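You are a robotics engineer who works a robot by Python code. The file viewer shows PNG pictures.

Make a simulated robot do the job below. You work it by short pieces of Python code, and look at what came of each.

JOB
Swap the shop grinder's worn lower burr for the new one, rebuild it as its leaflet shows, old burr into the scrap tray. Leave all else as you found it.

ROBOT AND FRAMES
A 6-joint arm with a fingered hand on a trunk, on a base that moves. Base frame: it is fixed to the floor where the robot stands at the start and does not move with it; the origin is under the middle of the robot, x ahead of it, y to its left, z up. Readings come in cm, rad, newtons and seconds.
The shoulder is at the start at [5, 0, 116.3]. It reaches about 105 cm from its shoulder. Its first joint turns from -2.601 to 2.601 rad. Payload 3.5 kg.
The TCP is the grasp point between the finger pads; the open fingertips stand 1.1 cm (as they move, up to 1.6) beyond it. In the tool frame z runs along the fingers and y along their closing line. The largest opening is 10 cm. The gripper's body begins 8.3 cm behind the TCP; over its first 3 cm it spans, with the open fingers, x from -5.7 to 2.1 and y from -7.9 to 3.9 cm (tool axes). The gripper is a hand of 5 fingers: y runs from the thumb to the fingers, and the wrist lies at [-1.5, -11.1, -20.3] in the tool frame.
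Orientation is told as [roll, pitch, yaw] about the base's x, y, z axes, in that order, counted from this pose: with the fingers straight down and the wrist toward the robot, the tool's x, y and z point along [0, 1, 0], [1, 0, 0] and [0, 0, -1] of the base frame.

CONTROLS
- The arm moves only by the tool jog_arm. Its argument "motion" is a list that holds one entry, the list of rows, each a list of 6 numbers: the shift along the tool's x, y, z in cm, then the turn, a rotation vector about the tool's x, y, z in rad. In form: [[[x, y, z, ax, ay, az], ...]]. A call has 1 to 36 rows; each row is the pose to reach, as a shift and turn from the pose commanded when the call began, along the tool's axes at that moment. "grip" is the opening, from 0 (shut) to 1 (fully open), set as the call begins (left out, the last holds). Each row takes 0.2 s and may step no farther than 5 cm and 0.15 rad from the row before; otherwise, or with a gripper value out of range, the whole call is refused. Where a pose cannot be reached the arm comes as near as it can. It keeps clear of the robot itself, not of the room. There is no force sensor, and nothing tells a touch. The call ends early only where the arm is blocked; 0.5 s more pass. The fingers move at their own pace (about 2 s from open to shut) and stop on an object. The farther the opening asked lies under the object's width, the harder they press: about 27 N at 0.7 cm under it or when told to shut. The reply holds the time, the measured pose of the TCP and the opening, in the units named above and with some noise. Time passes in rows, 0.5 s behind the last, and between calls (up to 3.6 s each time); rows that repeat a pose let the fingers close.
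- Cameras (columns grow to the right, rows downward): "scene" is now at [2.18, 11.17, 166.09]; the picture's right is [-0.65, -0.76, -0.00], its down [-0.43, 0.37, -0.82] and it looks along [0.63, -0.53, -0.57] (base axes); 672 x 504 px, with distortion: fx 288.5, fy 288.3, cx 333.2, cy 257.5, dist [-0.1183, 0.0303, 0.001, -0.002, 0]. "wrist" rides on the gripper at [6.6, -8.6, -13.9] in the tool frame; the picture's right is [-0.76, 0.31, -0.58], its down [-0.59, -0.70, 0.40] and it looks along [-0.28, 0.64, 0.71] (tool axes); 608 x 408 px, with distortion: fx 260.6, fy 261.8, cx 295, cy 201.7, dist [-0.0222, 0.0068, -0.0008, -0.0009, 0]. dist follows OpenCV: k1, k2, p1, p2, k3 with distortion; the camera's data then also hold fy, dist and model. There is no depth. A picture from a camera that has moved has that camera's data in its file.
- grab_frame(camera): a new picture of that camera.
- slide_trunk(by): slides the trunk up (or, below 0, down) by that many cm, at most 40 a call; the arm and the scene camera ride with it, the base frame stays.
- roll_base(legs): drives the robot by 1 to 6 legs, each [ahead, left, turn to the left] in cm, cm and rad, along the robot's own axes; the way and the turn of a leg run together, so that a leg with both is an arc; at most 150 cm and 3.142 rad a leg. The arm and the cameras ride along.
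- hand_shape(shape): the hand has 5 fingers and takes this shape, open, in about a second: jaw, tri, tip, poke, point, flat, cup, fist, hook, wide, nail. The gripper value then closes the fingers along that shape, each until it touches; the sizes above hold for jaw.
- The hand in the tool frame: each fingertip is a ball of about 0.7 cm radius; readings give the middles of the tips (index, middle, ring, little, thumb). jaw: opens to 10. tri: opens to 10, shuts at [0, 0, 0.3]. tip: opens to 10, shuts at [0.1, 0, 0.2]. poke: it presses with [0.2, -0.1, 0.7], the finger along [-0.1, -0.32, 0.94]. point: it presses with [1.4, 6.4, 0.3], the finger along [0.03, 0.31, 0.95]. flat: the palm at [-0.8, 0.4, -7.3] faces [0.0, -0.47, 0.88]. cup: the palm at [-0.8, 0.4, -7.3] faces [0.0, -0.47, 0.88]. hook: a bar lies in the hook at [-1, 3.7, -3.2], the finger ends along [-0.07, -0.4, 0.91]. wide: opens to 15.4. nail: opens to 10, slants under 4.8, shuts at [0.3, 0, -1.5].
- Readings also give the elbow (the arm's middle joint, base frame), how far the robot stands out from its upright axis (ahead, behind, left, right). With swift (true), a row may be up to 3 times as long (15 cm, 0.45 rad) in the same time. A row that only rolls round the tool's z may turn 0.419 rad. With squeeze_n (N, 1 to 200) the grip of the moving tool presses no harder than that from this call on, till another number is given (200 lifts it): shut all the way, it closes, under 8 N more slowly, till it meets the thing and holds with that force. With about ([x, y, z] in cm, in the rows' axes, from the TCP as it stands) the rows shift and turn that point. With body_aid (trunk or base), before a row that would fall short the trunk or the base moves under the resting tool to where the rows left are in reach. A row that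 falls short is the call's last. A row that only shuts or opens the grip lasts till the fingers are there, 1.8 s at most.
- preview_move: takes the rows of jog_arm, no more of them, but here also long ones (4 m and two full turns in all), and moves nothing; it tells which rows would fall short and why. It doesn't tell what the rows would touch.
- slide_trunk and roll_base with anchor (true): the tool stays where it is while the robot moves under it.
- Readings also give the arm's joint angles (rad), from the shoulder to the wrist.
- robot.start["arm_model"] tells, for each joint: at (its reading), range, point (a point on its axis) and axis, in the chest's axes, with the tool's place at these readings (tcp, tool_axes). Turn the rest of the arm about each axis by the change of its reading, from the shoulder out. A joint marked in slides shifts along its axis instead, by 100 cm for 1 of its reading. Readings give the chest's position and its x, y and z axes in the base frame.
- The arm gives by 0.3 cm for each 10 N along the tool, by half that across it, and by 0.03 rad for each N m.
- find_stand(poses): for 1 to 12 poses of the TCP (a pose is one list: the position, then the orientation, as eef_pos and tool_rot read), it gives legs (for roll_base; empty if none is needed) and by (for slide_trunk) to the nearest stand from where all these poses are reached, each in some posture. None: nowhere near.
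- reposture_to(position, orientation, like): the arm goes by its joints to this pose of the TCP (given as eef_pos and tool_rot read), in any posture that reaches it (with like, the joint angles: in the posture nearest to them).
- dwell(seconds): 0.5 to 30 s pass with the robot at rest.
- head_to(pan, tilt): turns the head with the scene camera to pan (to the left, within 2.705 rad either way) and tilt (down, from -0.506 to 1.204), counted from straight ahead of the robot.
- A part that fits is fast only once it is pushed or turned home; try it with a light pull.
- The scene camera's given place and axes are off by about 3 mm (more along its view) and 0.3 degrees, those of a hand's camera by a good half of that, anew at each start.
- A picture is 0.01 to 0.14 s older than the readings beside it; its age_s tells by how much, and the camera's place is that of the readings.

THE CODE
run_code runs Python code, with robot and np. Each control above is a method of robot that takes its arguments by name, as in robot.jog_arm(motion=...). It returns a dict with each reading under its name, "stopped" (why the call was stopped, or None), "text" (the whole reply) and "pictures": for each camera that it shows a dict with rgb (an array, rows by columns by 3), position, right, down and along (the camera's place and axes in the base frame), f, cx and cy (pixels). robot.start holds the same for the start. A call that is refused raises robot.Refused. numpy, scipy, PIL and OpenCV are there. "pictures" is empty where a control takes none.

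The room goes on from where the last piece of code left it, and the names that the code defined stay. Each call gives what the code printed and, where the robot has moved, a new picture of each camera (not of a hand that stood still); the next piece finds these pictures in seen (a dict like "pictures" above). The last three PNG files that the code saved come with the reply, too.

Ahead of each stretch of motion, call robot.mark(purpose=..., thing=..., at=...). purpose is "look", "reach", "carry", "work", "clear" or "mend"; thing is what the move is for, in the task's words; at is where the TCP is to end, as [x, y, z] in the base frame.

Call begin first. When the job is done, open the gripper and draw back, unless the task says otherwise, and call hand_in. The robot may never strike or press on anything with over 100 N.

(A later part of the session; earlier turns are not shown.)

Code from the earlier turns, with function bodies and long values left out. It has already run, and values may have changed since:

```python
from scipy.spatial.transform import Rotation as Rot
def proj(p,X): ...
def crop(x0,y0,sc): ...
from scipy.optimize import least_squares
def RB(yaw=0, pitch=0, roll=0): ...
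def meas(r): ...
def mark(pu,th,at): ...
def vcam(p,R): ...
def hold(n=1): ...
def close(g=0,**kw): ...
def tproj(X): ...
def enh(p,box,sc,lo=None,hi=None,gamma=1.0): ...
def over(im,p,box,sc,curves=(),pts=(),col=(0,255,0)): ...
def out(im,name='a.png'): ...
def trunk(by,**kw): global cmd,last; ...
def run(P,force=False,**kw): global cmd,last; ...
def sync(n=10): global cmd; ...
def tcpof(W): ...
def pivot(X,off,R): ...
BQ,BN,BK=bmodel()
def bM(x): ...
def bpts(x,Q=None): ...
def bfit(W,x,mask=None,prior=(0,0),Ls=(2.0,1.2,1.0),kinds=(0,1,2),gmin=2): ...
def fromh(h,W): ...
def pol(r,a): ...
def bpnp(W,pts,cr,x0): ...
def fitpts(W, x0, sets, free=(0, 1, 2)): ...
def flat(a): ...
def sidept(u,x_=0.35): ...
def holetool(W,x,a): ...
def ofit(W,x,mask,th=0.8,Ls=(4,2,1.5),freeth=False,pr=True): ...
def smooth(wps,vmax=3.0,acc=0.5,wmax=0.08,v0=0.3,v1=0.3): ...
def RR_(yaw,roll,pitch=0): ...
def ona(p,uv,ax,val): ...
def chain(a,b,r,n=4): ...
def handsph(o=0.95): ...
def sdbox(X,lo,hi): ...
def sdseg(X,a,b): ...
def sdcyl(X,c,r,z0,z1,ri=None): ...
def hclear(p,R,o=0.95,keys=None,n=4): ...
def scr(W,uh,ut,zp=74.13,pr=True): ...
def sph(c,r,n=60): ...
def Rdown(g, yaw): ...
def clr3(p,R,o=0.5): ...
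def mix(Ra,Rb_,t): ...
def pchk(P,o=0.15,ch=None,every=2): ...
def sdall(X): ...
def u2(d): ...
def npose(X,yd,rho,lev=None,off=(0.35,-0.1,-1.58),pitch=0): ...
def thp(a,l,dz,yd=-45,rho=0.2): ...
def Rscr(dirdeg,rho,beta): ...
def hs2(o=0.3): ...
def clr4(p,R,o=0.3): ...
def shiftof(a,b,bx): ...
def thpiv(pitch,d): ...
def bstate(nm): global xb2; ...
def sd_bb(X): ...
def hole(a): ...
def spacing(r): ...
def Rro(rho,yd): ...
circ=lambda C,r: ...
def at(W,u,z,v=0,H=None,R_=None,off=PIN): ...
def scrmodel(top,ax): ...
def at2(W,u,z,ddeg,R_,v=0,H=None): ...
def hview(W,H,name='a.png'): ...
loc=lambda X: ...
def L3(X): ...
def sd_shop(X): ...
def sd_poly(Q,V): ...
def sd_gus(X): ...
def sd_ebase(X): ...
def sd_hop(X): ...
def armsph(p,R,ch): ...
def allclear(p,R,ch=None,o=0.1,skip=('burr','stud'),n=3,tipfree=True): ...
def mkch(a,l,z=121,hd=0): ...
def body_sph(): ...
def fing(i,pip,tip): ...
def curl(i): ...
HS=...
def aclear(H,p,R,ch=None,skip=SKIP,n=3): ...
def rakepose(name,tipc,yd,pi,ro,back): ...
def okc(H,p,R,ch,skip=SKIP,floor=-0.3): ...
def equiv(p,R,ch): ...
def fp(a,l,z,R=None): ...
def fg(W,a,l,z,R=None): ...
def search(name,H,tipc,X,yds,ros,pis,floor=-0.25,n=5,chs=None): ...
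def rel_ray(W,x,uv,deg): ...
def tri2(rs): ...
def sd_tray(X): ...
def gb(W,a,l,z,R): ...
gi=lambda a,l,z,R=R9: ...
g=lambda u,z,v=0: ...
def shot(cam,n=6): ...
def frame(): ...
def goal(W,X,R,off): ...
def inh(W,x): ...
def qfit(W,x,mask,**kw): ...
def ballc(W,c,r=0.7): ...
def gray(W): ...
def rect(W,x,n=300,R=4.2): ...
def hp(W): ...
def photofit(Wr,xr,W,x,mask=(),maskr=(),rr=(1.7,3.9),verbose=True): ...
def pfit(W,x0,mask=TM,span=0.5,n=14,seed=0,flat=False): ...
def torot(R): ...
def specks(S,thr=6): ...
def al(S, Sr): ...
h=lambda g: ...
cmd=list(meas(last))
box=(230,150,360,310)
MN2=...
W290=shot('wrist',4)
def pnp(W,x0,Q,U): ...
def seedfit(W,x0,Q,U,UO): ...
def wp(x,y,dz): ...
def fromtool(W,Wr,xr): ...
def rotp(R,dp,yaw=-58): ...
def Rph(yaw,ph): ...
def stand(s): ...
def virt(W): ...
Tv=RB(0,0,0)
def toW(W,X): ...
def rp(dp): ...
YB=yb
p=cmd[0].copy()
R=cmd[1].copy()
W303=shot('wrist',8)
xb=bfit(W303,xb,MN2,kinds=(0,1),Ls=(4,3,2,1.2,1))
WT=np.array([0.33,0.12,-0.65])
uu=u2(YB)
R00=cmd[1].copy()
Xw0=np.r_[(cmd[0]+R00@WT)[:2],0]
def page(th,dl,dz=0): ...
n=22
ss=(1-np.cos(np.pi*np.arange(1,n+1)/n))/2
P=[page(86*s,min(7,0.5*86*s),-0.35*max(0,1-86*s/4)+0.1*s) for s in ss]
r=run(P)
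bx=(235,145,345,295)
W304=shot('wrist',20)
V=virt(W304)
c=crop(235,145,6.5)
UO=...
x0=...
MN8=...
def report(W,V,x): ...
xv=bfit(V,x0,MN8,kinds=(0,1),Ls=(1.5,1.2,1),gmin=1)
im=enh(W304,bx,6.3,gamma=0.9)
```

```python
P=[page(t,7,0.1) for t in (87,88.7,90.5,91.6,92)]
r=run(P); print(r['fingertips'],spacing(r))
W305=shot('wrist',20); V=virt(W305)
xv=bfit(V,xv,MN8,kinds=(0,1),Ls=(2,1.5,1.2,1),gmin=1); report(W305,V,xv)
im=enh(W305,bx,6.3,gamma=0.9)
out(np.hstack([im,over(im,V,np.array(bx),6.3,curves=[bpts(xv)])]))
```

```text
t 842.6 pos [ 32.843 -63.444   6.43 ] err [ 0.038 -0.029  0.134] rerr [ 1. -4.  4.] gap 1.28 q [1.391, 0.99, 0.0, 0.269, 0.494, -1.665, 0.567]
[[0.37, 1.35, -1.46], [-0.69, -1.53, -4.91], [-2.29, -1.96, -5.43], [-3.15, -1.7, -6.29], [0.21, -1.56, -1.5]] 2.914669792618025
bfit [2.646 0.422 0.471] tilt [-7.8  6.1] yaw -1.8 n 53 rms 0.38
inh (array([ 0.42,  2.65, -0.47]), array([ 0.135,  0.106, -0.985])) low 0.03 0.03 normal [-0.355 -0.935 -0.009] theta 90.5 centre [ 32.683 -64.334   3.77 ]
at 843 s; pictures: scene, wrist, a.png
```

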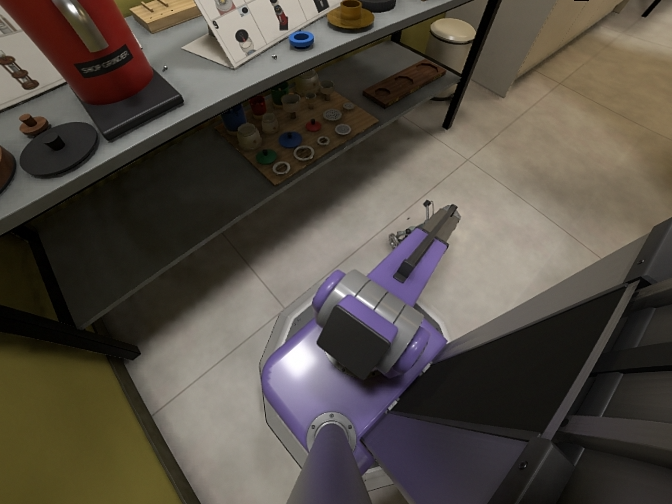

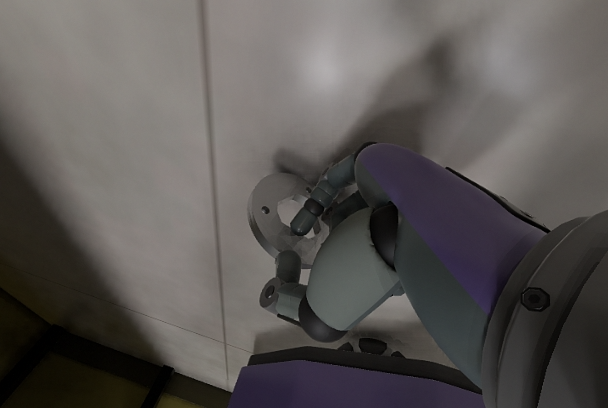

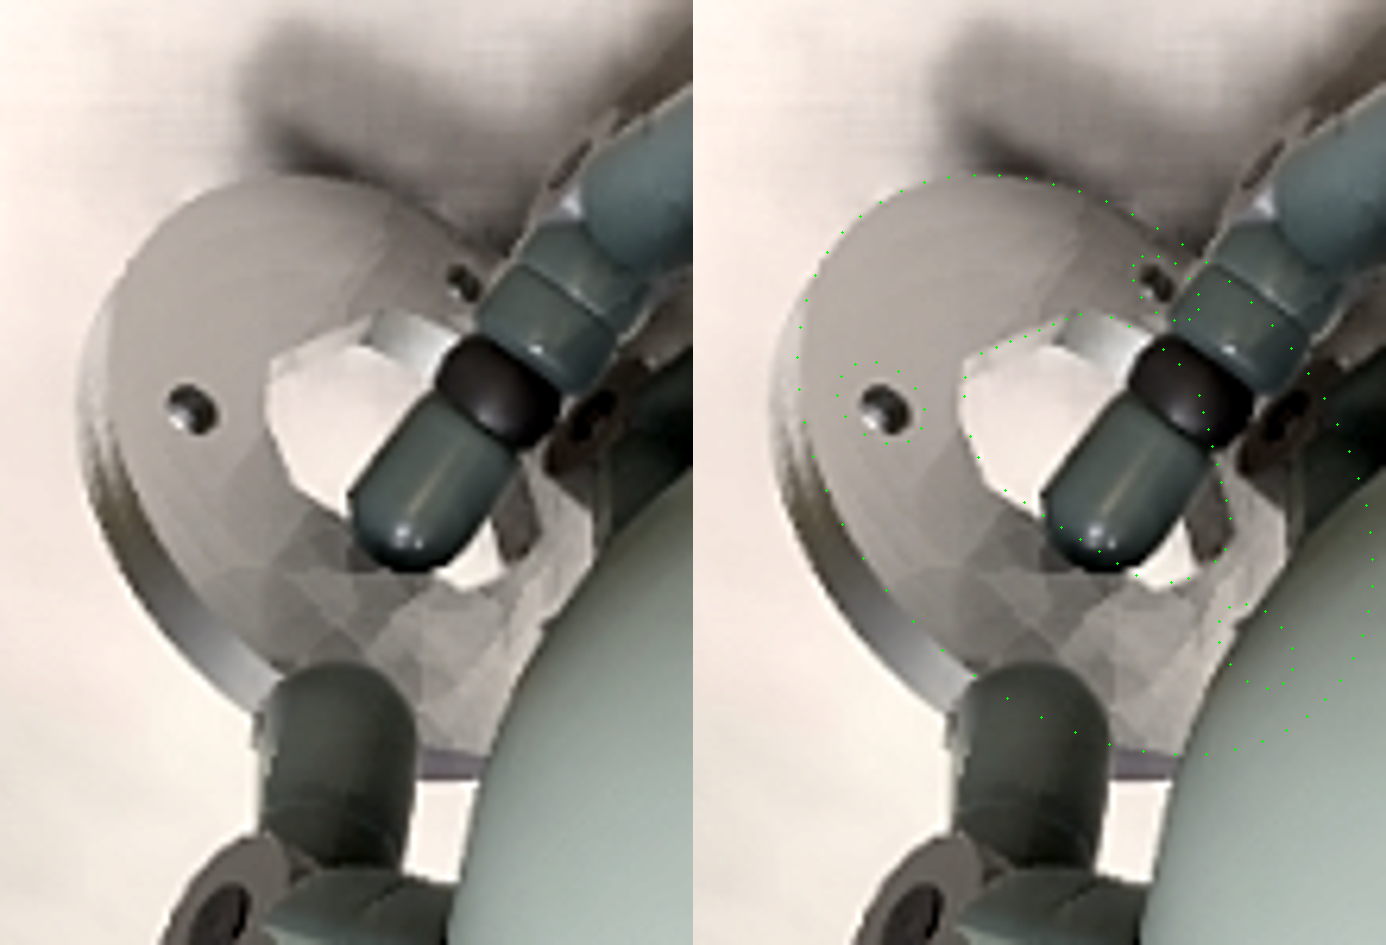

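```python
p=cmd[0].copy(); R=cmd[1].copy()
mark('clear','new burr',p+uu*2.5)
P=[(p+uu*d,R) for d in (0.1,0.15,0.15,0.15,0.15,0.15,0.4,0.9,1.6,2.2)]
r=run(P,grip=0.24); print(r['fingertips'])
W306=shot('wrist',16); V=virt(W306)
bx=(215,145,345,305)
out(enh(W306,bx,6.3,gamma=0.9))
```

```text
t 845.0 pos [ 31.802 -65.422   6.25 ] err [ 0.052 -0.076 -0.046] rerr [-2.  1.  2.] gap 2.39 q [1.412, 1.002, 0.0, 0.283, 0.476, -1.681, 0.559]
[[0.38, 2.0, -1.31], [-0.88, -1.19, -3.34], [-2.33, -1.58, -4.12], [-3.42, -1.56, -4.92], [0.28, -1.98, -1.54]]
at 845 s; pictures: scene, wrist, a.png
```

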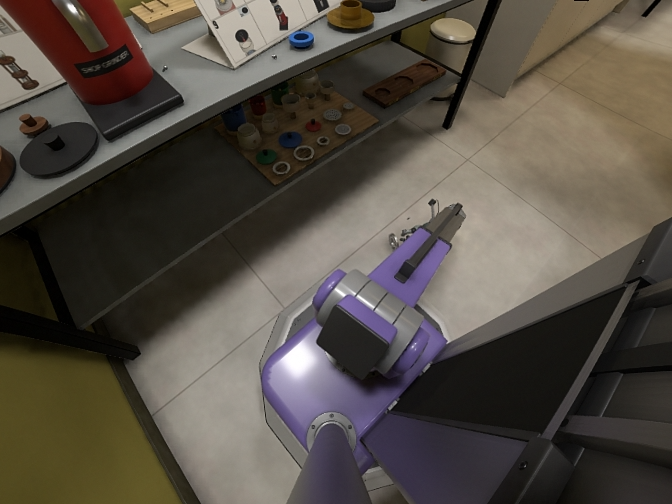

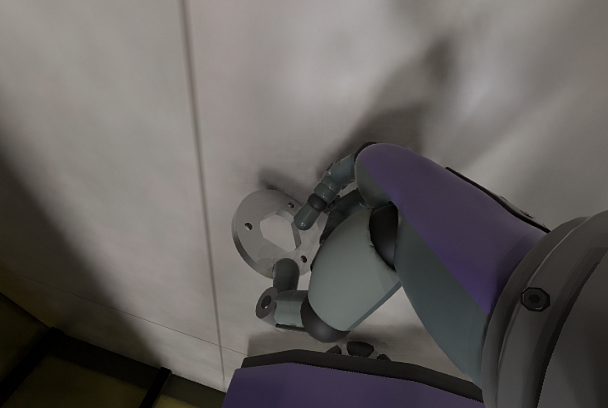

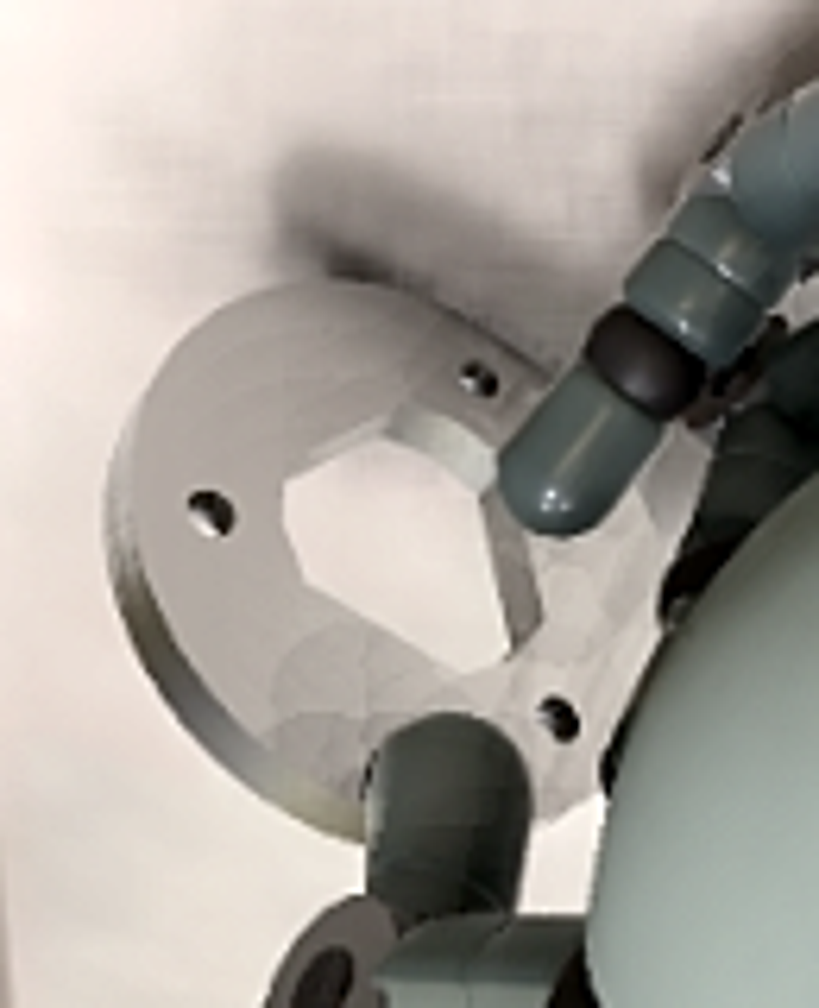

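```python
c=crop(215,145,6.3)
UO=[np.array(c(*u)) for u in [(340,278),(240,305),(165,380),(133,480),(160,610),(240,730),(350,800),(450,310),(540,370),(540,825)]]
x0=seedfit(V,np.r_[2.7,0.3,-1.8,0,0.1,0],[pol(2.81,120),pol(2.81,0),pol(2.81,240),pol(1.8,93.6),pol(1.8,146.4)],[c(211,513),c(479,378),c(558,719),c(286,483),c(303,577)],UO)
MN9=[np.array([c(590,900),c(590,760),c(650,600),c(700,430),c(1000,100),c(1000,1100),c(590,1100)]),np.array([c(485,470),c(530,545),c(600,540),c(700,420),c(800,200),c(700,150),c(570,340)]),np.array([c(350,780),c(420,700),c(520,720),c(545,900),c(350,900)])]
xv=bfit(V,x0,MN9,kinds=(0,1),Ls=(1.5,1.2,1),gmin=1); report(W306,V,xv)
out(over(enh(W306,bx,6.3,gamma=0.9),V,np.array(bx),6.3,curves=[bpts(xv)]))
nB=tcpof(W306)[1]@Tv.T@bM(xv)[:,2]; YS_=np.degrees(np.arctan2(nB[1],nB[0])); CB=toW(W306,xv[:3])[0]-0.31*u2(YS_)-(tcpof(W306)[0]-cmd[0]); print(YS_,CB)
p0=cmd[0].copy(); Xe=np.r_[CB[:2],11.0]
n=16; ss=(1-np.cos(np.pi*np.arange(1,n+1)/n))/2
P=[(p0+(Xe-p0)*np.array([s**2.5,s**2.5,min(1,1.25*s)])+uu*1.5*np.sin(np.pi*s),Rph(YB+(YS_-YB)*s,84*(1-s))) for s in ss]
for p_,R_ in P[::2]:
    T=p_+np.array([[0.3,2,-0.3],[0.3,-2,-0.4]])@R_.T; print(((T-CB)@u2(YS_)).round(1),T[:,2].round(1))
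```

```text
seed rms 0.95
bfit [ 2.362  0.329 -1.94 ] tilt [-7.2  6.2] yaw 2.7 n 68 rms 0.36
inh (array([0.33, 2.36, 1.94]), array([ 0.126,  0.107, -0.986])) low -0.06 -0.05 normal [-0.363 -0.932 -0.003] theta 90.1 centre [ 32.746 -64.396   3.686]
-111.26542225643291 [ 32.954 -63.738   3.743]
[2.5 2.2] [4.4 8.4]
[3.1 2.3] [4.9 8.8]
[4.  2.4] [5.9 9.6]
[4.7 2.2] [ 7.3 10.5]
[4.7 1.4] [ 8.9 11.3]
[3.9 0.1] [10.5 11.9]
[ 2.8 -1.2] [11.1 11.6]
[ 2.1 -1.9] [11.3 11.4]
at 845 s; pictures: a.png
```

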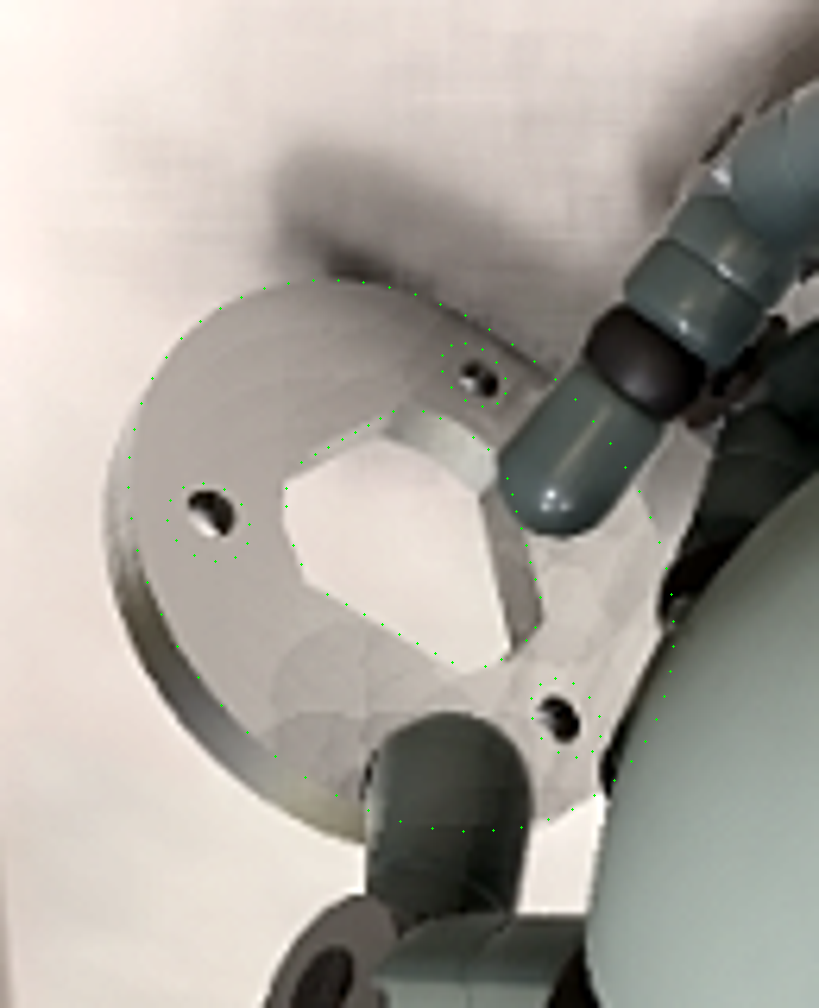

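```python
mark('reach','new burr',np.r_[CB[:2],6.3])
r=run(P)
r=robot.hand_shape(shape='tri'); last=r; print(r['fingertips'])
W307=shot('wrist',12)
bx=(180,200,320,340)
out(enh(W307,bx,7,gamma=0.9))
```

```text
t 848.4 pos [ 32.93  -63.773  11.05 ] err [-0.024 -0.036  0.05 ] rerr [-3.  1.  1.] gap 2.39 q [0.953, 0.974, 0.0, 0.042, -0.819, -0.775, 1.553]
[[0.73, 5.51, -0.01], [-0.92, 5.38, 0.45], [-2.33, -1.58, -4.12], [-3.42, -1.56, -4.92], [0.12, -5.54, 0.48]]
at 849 s; pictures: scene, wrist, a.png
```

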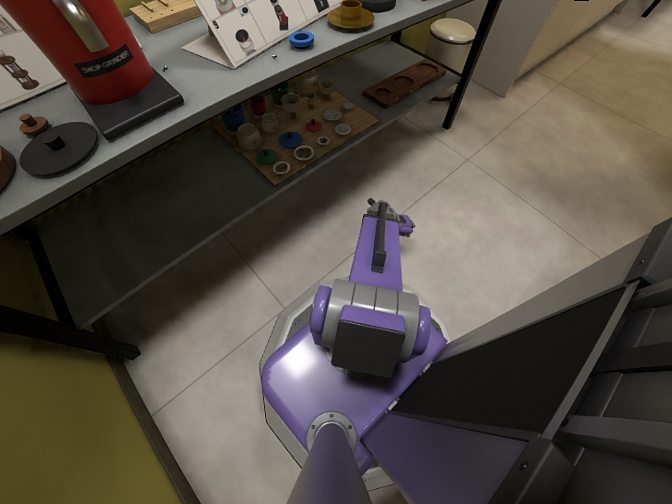

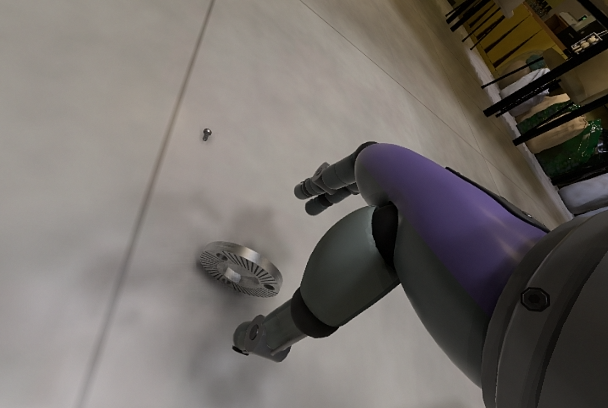

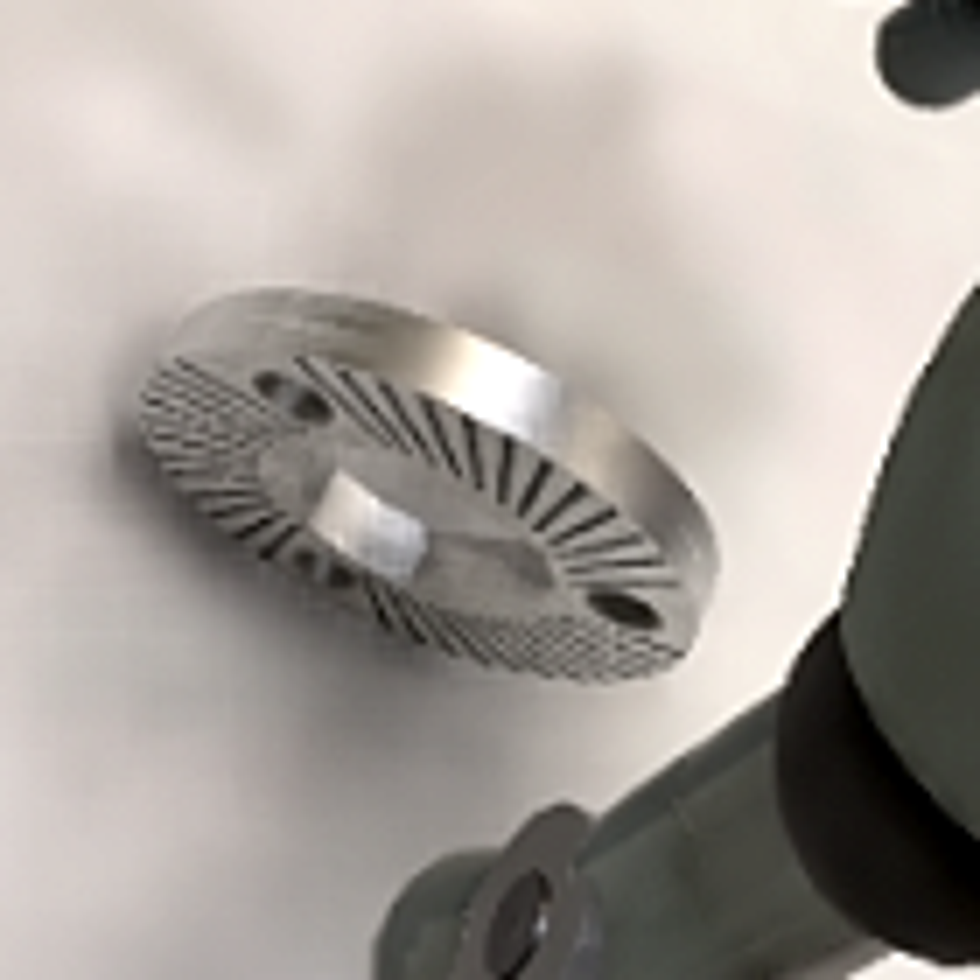

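```python
c=crop(180,200,7)
Us=[np.array(c(*u)) for u in [(270,287),(370,298),(480,335),(590,398),(680,478),(720,555),(200,312)]]
Ug=[np.array(c(*u)) for u in [(320,356),(430,390),(550,452),(650,535),(694,630),(600,684),(500,668),(380,625),(260,560),(165,475),(141,410),(185,357)]]
th=np.linspace(0,2*np.pi,1000)
def ringpts(y,off): 
    n_=u2(np.degrees(y[2])); t_=np.cross([0,0,1],n_); return np.array([y[0],y[1],y[3]])+off*n_+3.75*(np.outer(np.cos(th),t_)+np.outer(np.sin(th),[0,0,1]))
def f(y):
    A_=proj(W307,ringpts(y,y[4]/2)); B_=proj(W307,ringpts(y,-y[4]/2))
    return np.r_[[np.linalg.norm(A_-u,axis=1).min() for u in Us],[np.linalg.norm(B_-u,axis=1).min() for u in Ug]]
o=least_squares(f,np.r_[CB[:2],np.radians(YS_),3.75,0.62],x_scale=[.1,.1,.03,.1,.1]); y=o.x; print(y,np.degrees(y[2]),np.sqrt(np.mean(o.fun**2)))
pt,Rt=tcpof(W307); print(Rt.T@(np.r_[y[:2],y[3]]-pt),pt)
out(over(enh(W307,bx,7,gamma=0.9),W307,np.array(bx),7,curves=[ringpts(y,y[4]/2)[::10],ringpts(y,-y[4]/2)[::10]]))
```

```text
[ 32.806 -63.933  -1.944   3.43    0.857] -111.37659381824227 0.3796797747129035
[-0.035  0.252  7.742] [ 32.932 -63.724  11.173]
at 849 s; pictures: a.png
```

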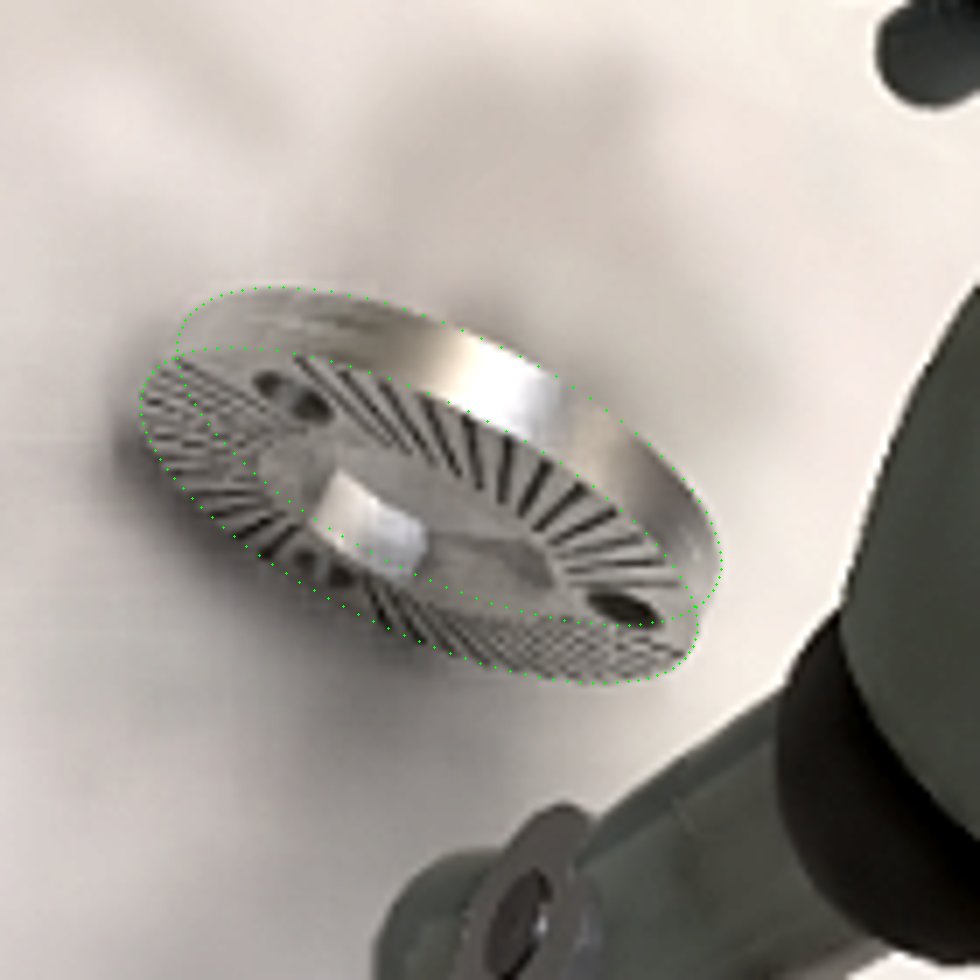

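```python
p=cmd[0].copy(); R=cmd[1].copy(); pe=p+R@np.array([0.1,0.13,0]); pe[2]=6.3
P=smooth([(pe,R)],vmax=1.0,acc=0.3,v0=0.3,v1=0.3)
r=run(P+[P[-1]]*2,grip=0.3,squeeze_n=200); print(r['fingertips'])
W308=shot('wrist',6)
bx=(215,180,345,320)
out(enh(W308,bx,7,gamma=0.8))
```

```text
t 851.5 pos [ 33.143 -63.929   6.27 ] err [ 0.143 -0.034 -0.03 ] rerr [-0.  2.  1.] gap 2.93 q [0.955, 0.904, 0.0, 0.072, -0.873, -0.73, 1.627]
[[0.9, 2.25, 0.4], [-0.9, 2.24, 0.35], [-2.43, -1.7, -4.06], [-3.42, -1.56, -4.92], [-0.01, -2.34, 0.27]]
at 852 s; pictures: scene, wrist, a.png
```

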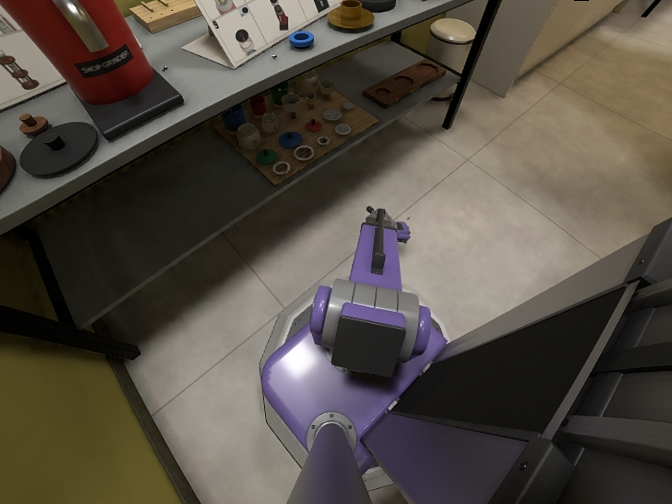

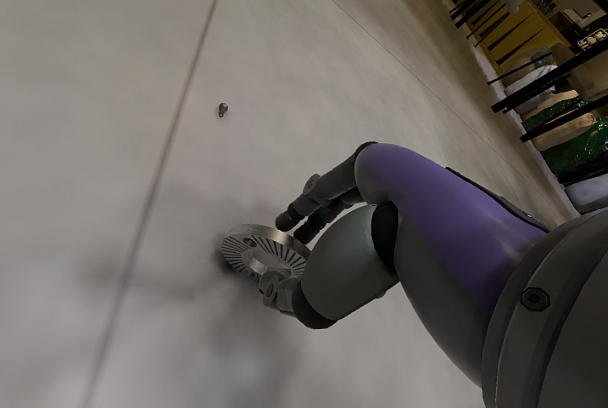

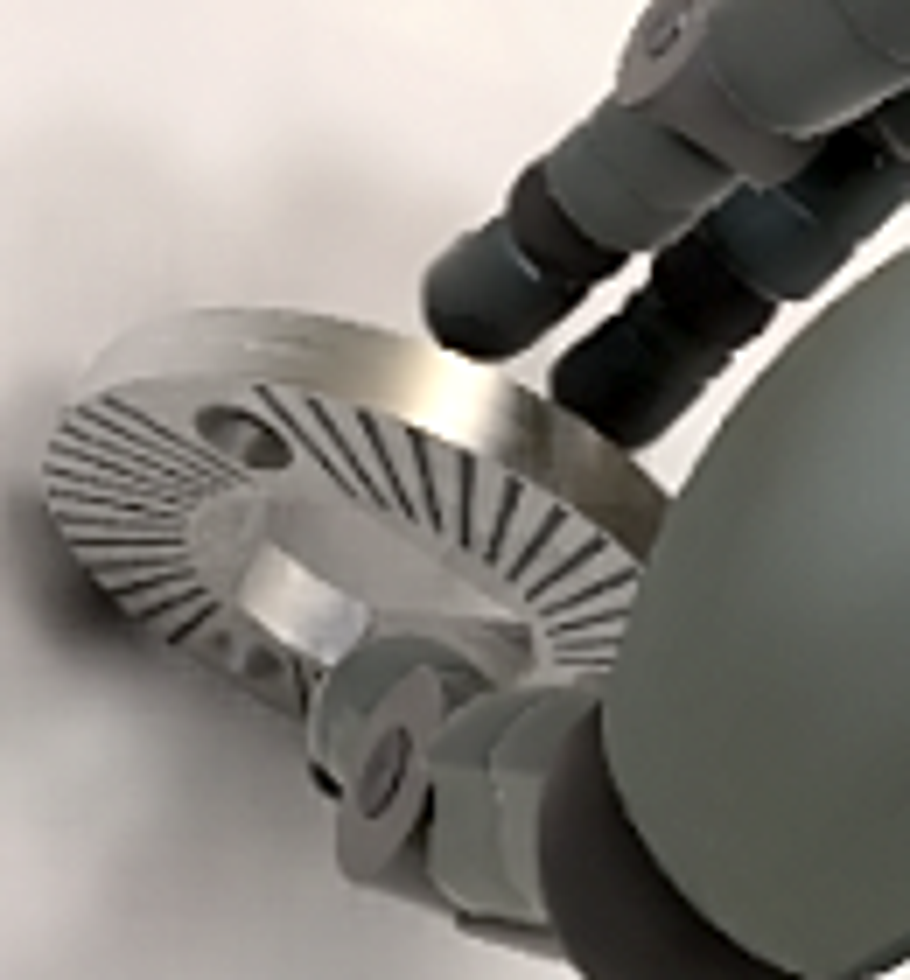

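```python
r=close(0,squeeze_n=22); print(spacing(r))
p=cmd[0].copy()
mark('carry','new burr',(65.2,-28.5,74.5))
r=run([(p+[0,0,d],R) for d in (0.4,1.0,1.6,2.0)]); print(r['fingertips'])
W309=shot('wrist',8)
out(enh(W309,bx,7,gamma=0.8))
```

```text
t 853.3 pos [ 33.143 -63.929   6.27 ] err [ 0.143 -0.034 -0.03 ] rerr [-0.  2. -1.] gap 0.68 q [0.955, 0.904, 0.0, 0.072, -0.873, -0.73, 1.625]
tips [[0.95, 0.95, 0.3], [-0.9, 1.2, 0.44], [-2.27, -1.63, -4.0], [-3.34, -1.62, -4.77], [-0.04, -1.37, 0.22]]
2.523667965481989
t 854.6 pos [ 32.847 -63.881   8.28 ] err [-0.153  0.014 -0.02 ] rerr [-0.  2.  1.] gap 0.45 q [0.955, 0.932, 0.0, 0.058, -0.848, -0.747, 1.593]
[[0.78, 0.98, 0.31], [-0.6, 0.88, 0.33], [-2.37, -1.93, -5.39], [-3.23, -1.66, -6.09], [0.23, -0.8, 0.24]]
at 855 s; pictures: scene, wrist, a.png
```

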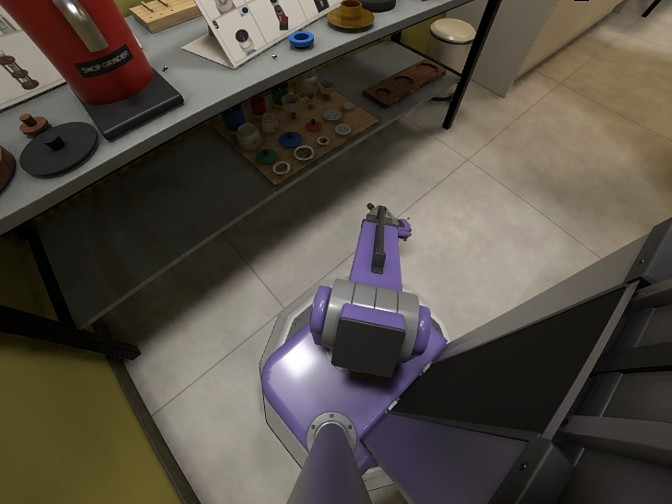

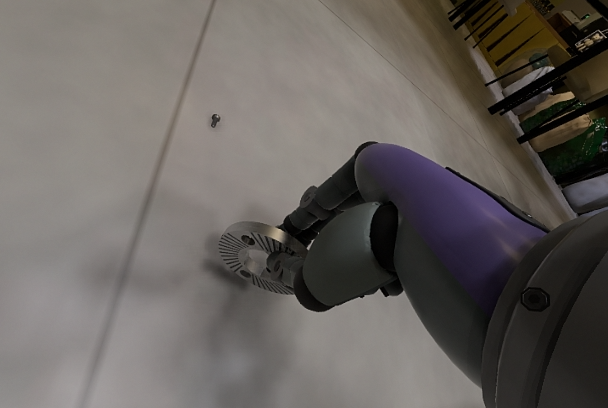

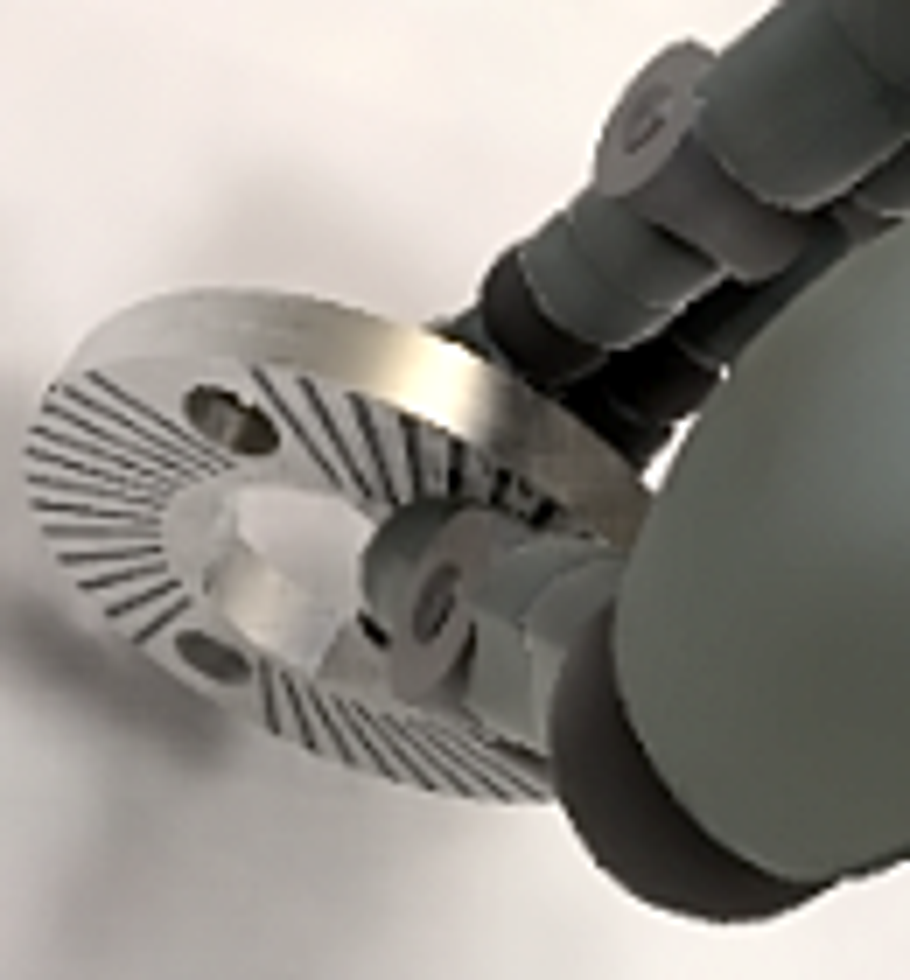

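```python
trunk(30); print(last['fingertips'],last['finger_gap'])
W310=shot('wrist',6)
out(np.hstack([enh(W309,bx,5,gamma=0.8),enh(W310,bx,5,gamma=0.8)]))
```

```text
trunk None [-0.46, -18.89, 90.41] [ 32.899 -63.845  38.28 ] [-0.101  0.05  -0.02 ]
[[0.91, 0.78, 0.19], [-0.94, 0.97, 0.34], [-2.31, -1.86, -5.56], [-3.25, -1.69, -6.31], [-0.32, -0.87, 0.19]] 0.74
at 859 s; pictures: scene, wrist, a.png
```

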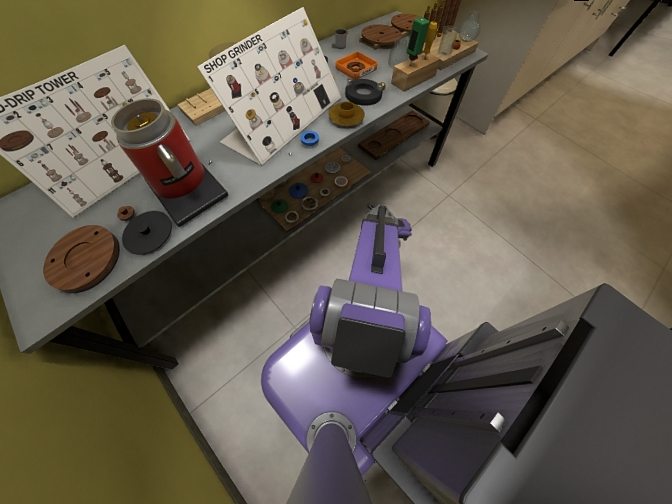

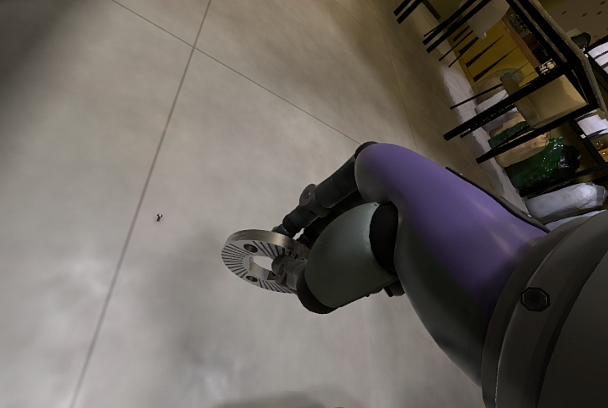

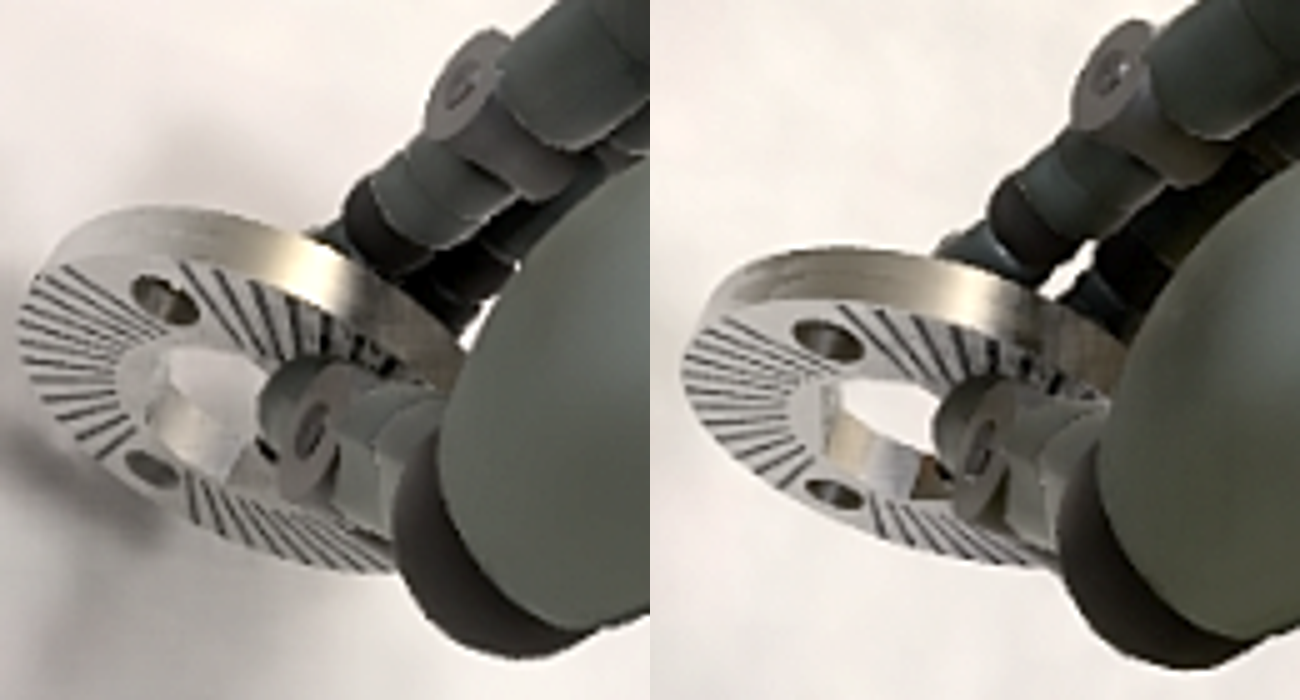

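```python
Tc=vcam(np.zeros(3),np.eye(3))
def ringT(y,off):
    R_=Rot.from_rotvec([y[3],0,y[4]]).as_matrix(); n_=R_[:,1]
    return y[:3]+off*n_+3.75*(np.outer(np.cos(th),R_[:,0])+np.outer(np.sin(th),R_[:,2]))
def fitT(Us,Ug,y0=(0,0,2.6,0,0),t=0.8):
    f=lambda y: np.r_[[np.linalg.norm(tproj(ringT(y,t/2))-u,axis=1).min() for u in Us],[np.linalg.norm(tproj(ringT(y,-t/2))-u,axis=1).min() for u in Ug]]
    o=least_squares(f,np.array(y0,float),x_scale=[.1,.1,.1,.03,.03]); print(o.x[:3],np.degrees(o.x[3:]).round(1),np.sqrt(np.mean(o.fun**2)).round(2)); return o.x
c=crop(215,180,5)
y9=fitT([np.array(c(*u)) for u in [(60,245),(150,205),(240,216),(330,250),(420,310),(465,352)]],[np.array(c(*u)) for u in [(19,320),(40,275),(110,255),(200,262),(300,300),(45,405),(120,480),(220,535),(320,568),(385,572)]])
c=crop(215-130,180,5)
y10=fitT([np.array(c(*u)) for u in [(715,282),(820,245),(920,256),(1010,283),(1110,332)]],[np.array(c(*u)) for u in [(681,370),(710,315),(800,298),(900,312),(1000,345),(705,430),(790,495),(890,540),(980,562),(1050,567)]])
```

```text
[ 0.049 -0.113  2.909] [1.8 2.7] 0.41
[-0.254 -0.397  2.382] [ 0.8 -4.3] 0.42
at 859 s; pictures: none, as the robot has not moved
```

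```python
trunk(30); cmd=list(meas(last)); sync()
UB=u2(40); EB=np.array([66.3,-26.0,0])-3.75*UB
wps=[((37,-61,78),RB(np.radians(-90),0,0)),((48,-52,85),RB(np.radians(-40),0,0)),((59,-37,84.5),RB(np.radians(15),0,0)),(np.r_[EB[:2],80.0],RB(np.radians(40),0,0))]
P=smooth(wps,vmax=3.5,acc=0.6,wmax=0.13,v0=0.5,v1=0.4); print(len(P))
print([aclear(HS['tri'],p_,R_,skip=('burr','bb'),n=1)[0][:2] for p_,R_ in P[::3]+[P[-1]]])
r=run(P); print(r['fingertips'])
W311=shot('wrist',8)
out(enh(W311,(120,90,400,400),3.2,gamma=0.8))
```

```text
trunk None [-0.35, -18.85, 120.33] [ 32.981 -63.873  68.35 ] [-0.02   0.022  0.05 ]
sync shift [-0.056 -0.002 -0.099] mrad [ 0.3 -2.3 -1. ] rms 0.027
26
[(18.7, 'bench'), (21.7, 'bench'), (20.4, 'carrier'), (16.6, 'bench'), (13.4, 'ring'), (11.8, 'bench'), (9.7, 'gus'), (4.2, 'shop'), (4.3, 'shop'), (4.1, 'shop')]
Traceback (most recent call last):
  File "code534", line 6, in <module>
    r=run(P); print(r['fingertips'])
  File "code47", line 12, in run
    if bad: raise Exception(f'row {j} {p} q {q} bad {bad}')
            ^^^^^^^^^^^^^^^^^^^^^^^^^^^^^^^^^^^^^^^^^^^^^^^
Exception: row 4 [ 36.116 -61.652  76.721] q [ 0.929  1.055  0.    -0.007 -0.701 -0.667  1.204] bad [3]
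at 863 s; pictures: scene, wrist
```

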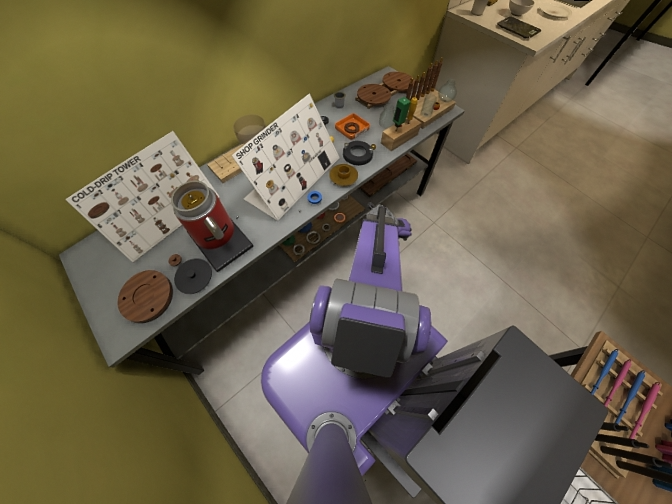

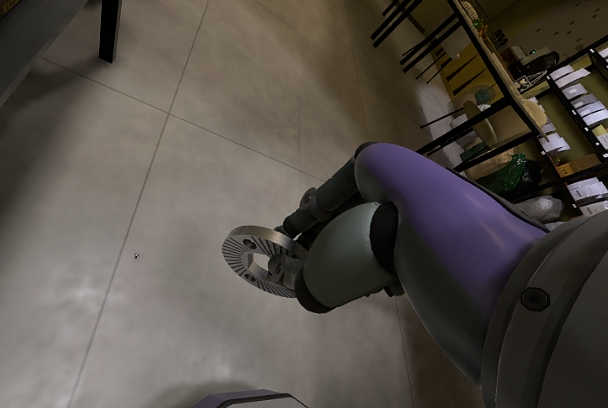

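```python
wps=[((43,-66,75.5),RB(np.radians(-85),0,0)),((56,-55,82),RB(np.radians(-35),0,0)),((62,-38,82),RB(np.radians(18),0,0)),(np.r_[EB[:2],80.0],RB(np.radians(40),0,0))]
P=smooth(wps,vmax=3.5,acc=0.6,wmax=0.13,v0=0.5,v1=0.4); print(len(P))
cl=[aclear(HS['tri'],p_,R_,skip=('burr','bb'),n=1)[0][:2] for p_,R_ in P]; print(min(cl))
print([(p_[0].round(),p_[2].round()) for p_,R_ in P[::2]])
assert min(cl)[0]>1.5
r=run(P); print(r['fingertips'])
W311=shot('wrist',8)
out(enh(W311,(120,90,400,400),3.2,gamma=0.8))
```

```text
25
(1.9, 'shop')
[(np.float64(33.0), np.float64(69.0)), (np.float64(36.0), np.float64(71.0)), (np.float64(41.0), np.float64(74.0)), (np.float64(45.0), np.float64(77.0)), (np.float64(50.0), np.float64(79.0)), (np.float64(54.0), np.float64(81.0)), (np.float64(56.0), np.float64(82.0)), (np.float64(59.0), np.float64(82.0)), (np.float64(60.0), np.float64(82.0)), (np.float64(62.0), np.float64(82.0)), (np.float64(63.0), np.float64(82.0)), (np.float64(63.0), np.float64(81.0)), (np.float64(63.0), np.float64(80.0))]
t 869.1 pos [ 63.539 -28.559  79.92 ] err [ 0.111 -0.149 -0.08 ] rerr [ 4.  2. -4.] gap 0.19 q [0.408, 1.185, 0.0, 0.056, 0.702, -0.977, -1.424]
[[0.83, 0.82, 0.16], [-0.74, 0.69, 0.31], [-2.31, -1.86, -5.56], [-3.25, -1.69, -6.31], [0.19, -0.99, 0.29]]
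at 869 s; pictures: scene, wrist, a.png
```

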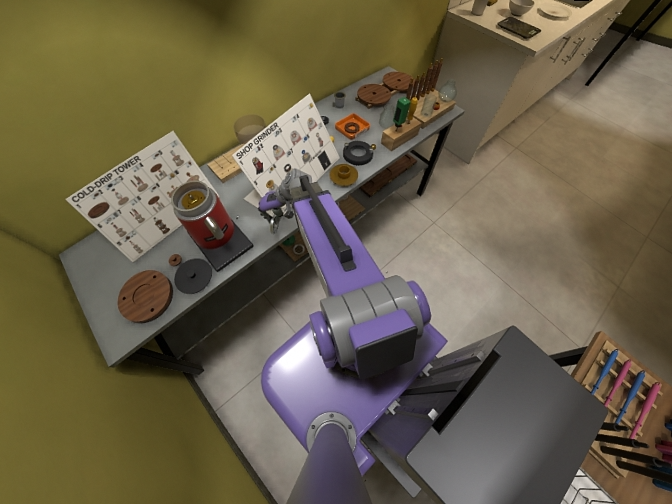

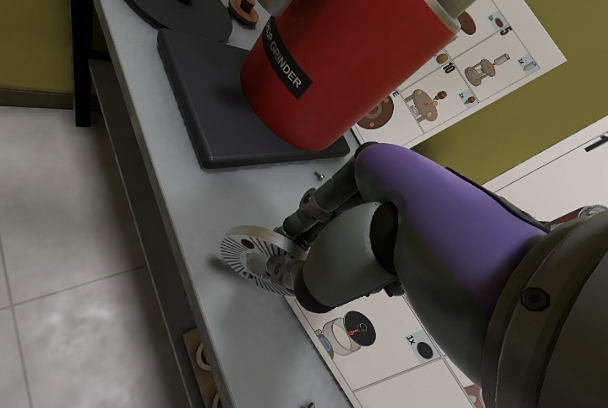

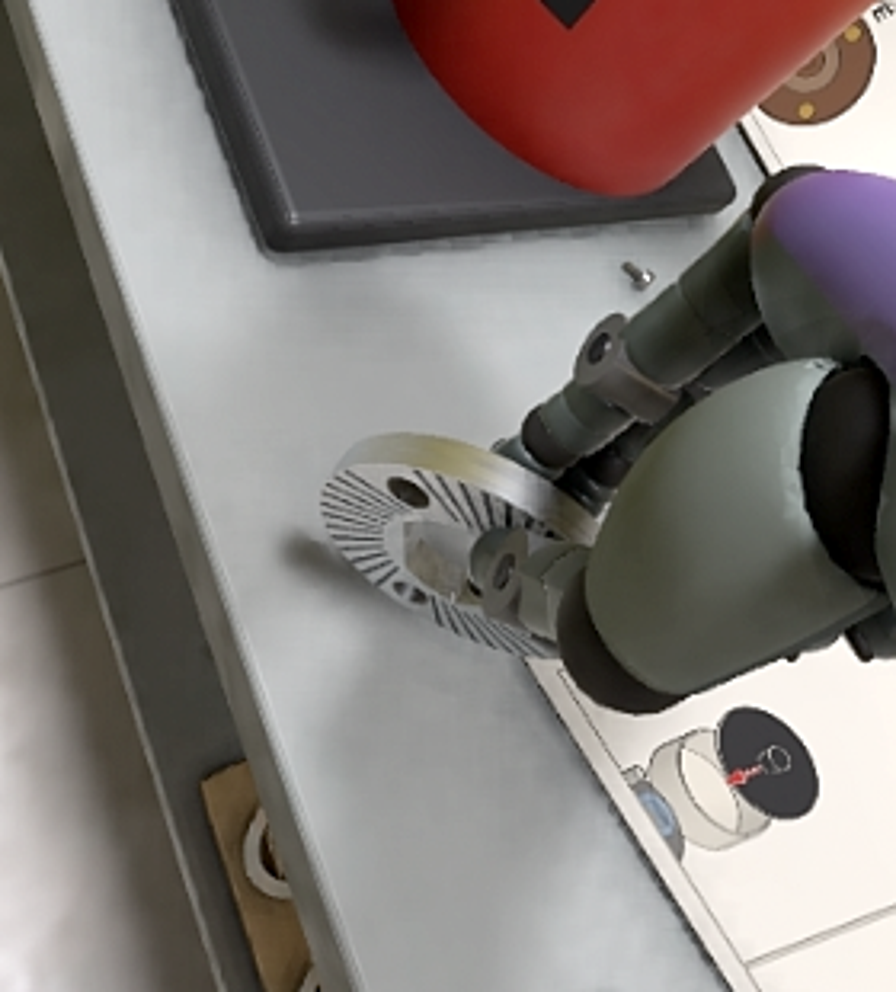

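```python
ZB=72.0; E_=np.r_[EB[:2],ZB]+0.35*UB; Rv=RB(np.radians(40),0,0)
def Rq(d): return RB(np.radians(40),np.radians(d),0)
ET=np.array([0,0.35,6.4])   # smooth-side bottom edge in the tool frame
P1=[pivot(E_+[0,0,h],ET,Rq(d)) for h,d in [(1.2,0),(0.7,1),(0.3,3),(0.05,6),(-0.05,10),(-0.05,14),(-0.05,17),(-0.05,18)]]
BT=np.array([0,3.45,0.3])
def Bp(u_,h): return pivot(E_+u_*UB+[0,0,h],BT,Rq(18))
pa=P1[-1][0]; pb=Bp(5.15,4.85)[0]; print(pa,pb)
P2=[(pa+(pb-pa)*s,Rq(18)) for s in np.linspace(0,1,8)[1:]]+[Bp(*b) for b in [(5.5,4.7),(6.0,4.35),(6.6,3.75),(7.15,2.95),(7.55,2.2),(7.85,1.6),(8.2,1.3),(8.7,1.3),(9.2,1.8),(9.4,3.0),(9.2,4.5)]]
print(min(aclear(HS['tri'],p_,R_,skip=('burr','bb','bench'),n=1)[0][:2] for p_,R_ in P1+P2))
mark('carry','new burr',P2[-4][0])
r=run(P1); print(r['fingertips'])
W312=shot('wrist',4)
out(enh(W312,(180,170,360,350),5,gamma=0.8))
```

```text
[ 64.955 -27.128  78.145] [ 65.198 -26.925  78.201]
(1.6, 'plate')
t 871.2 pos [ 64.896 -27.156  78.35 ] err [-0.059 -0.027  0.205] rerr [-2.  3. -2.] gap 0.64 q [0.262, 1.227, 0.0, 0.096, 0.304, -1.047, -1.066]
[[0.93, 0.84, 0.26], [-1.01, 0.83, 0.3], [-2.31, -1.86, -5.56], [-3.25, -1.69, -6.31], [0.05, -0.96, 0.35]]
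at 871 s; pictures: scene, wrist, a.png
```

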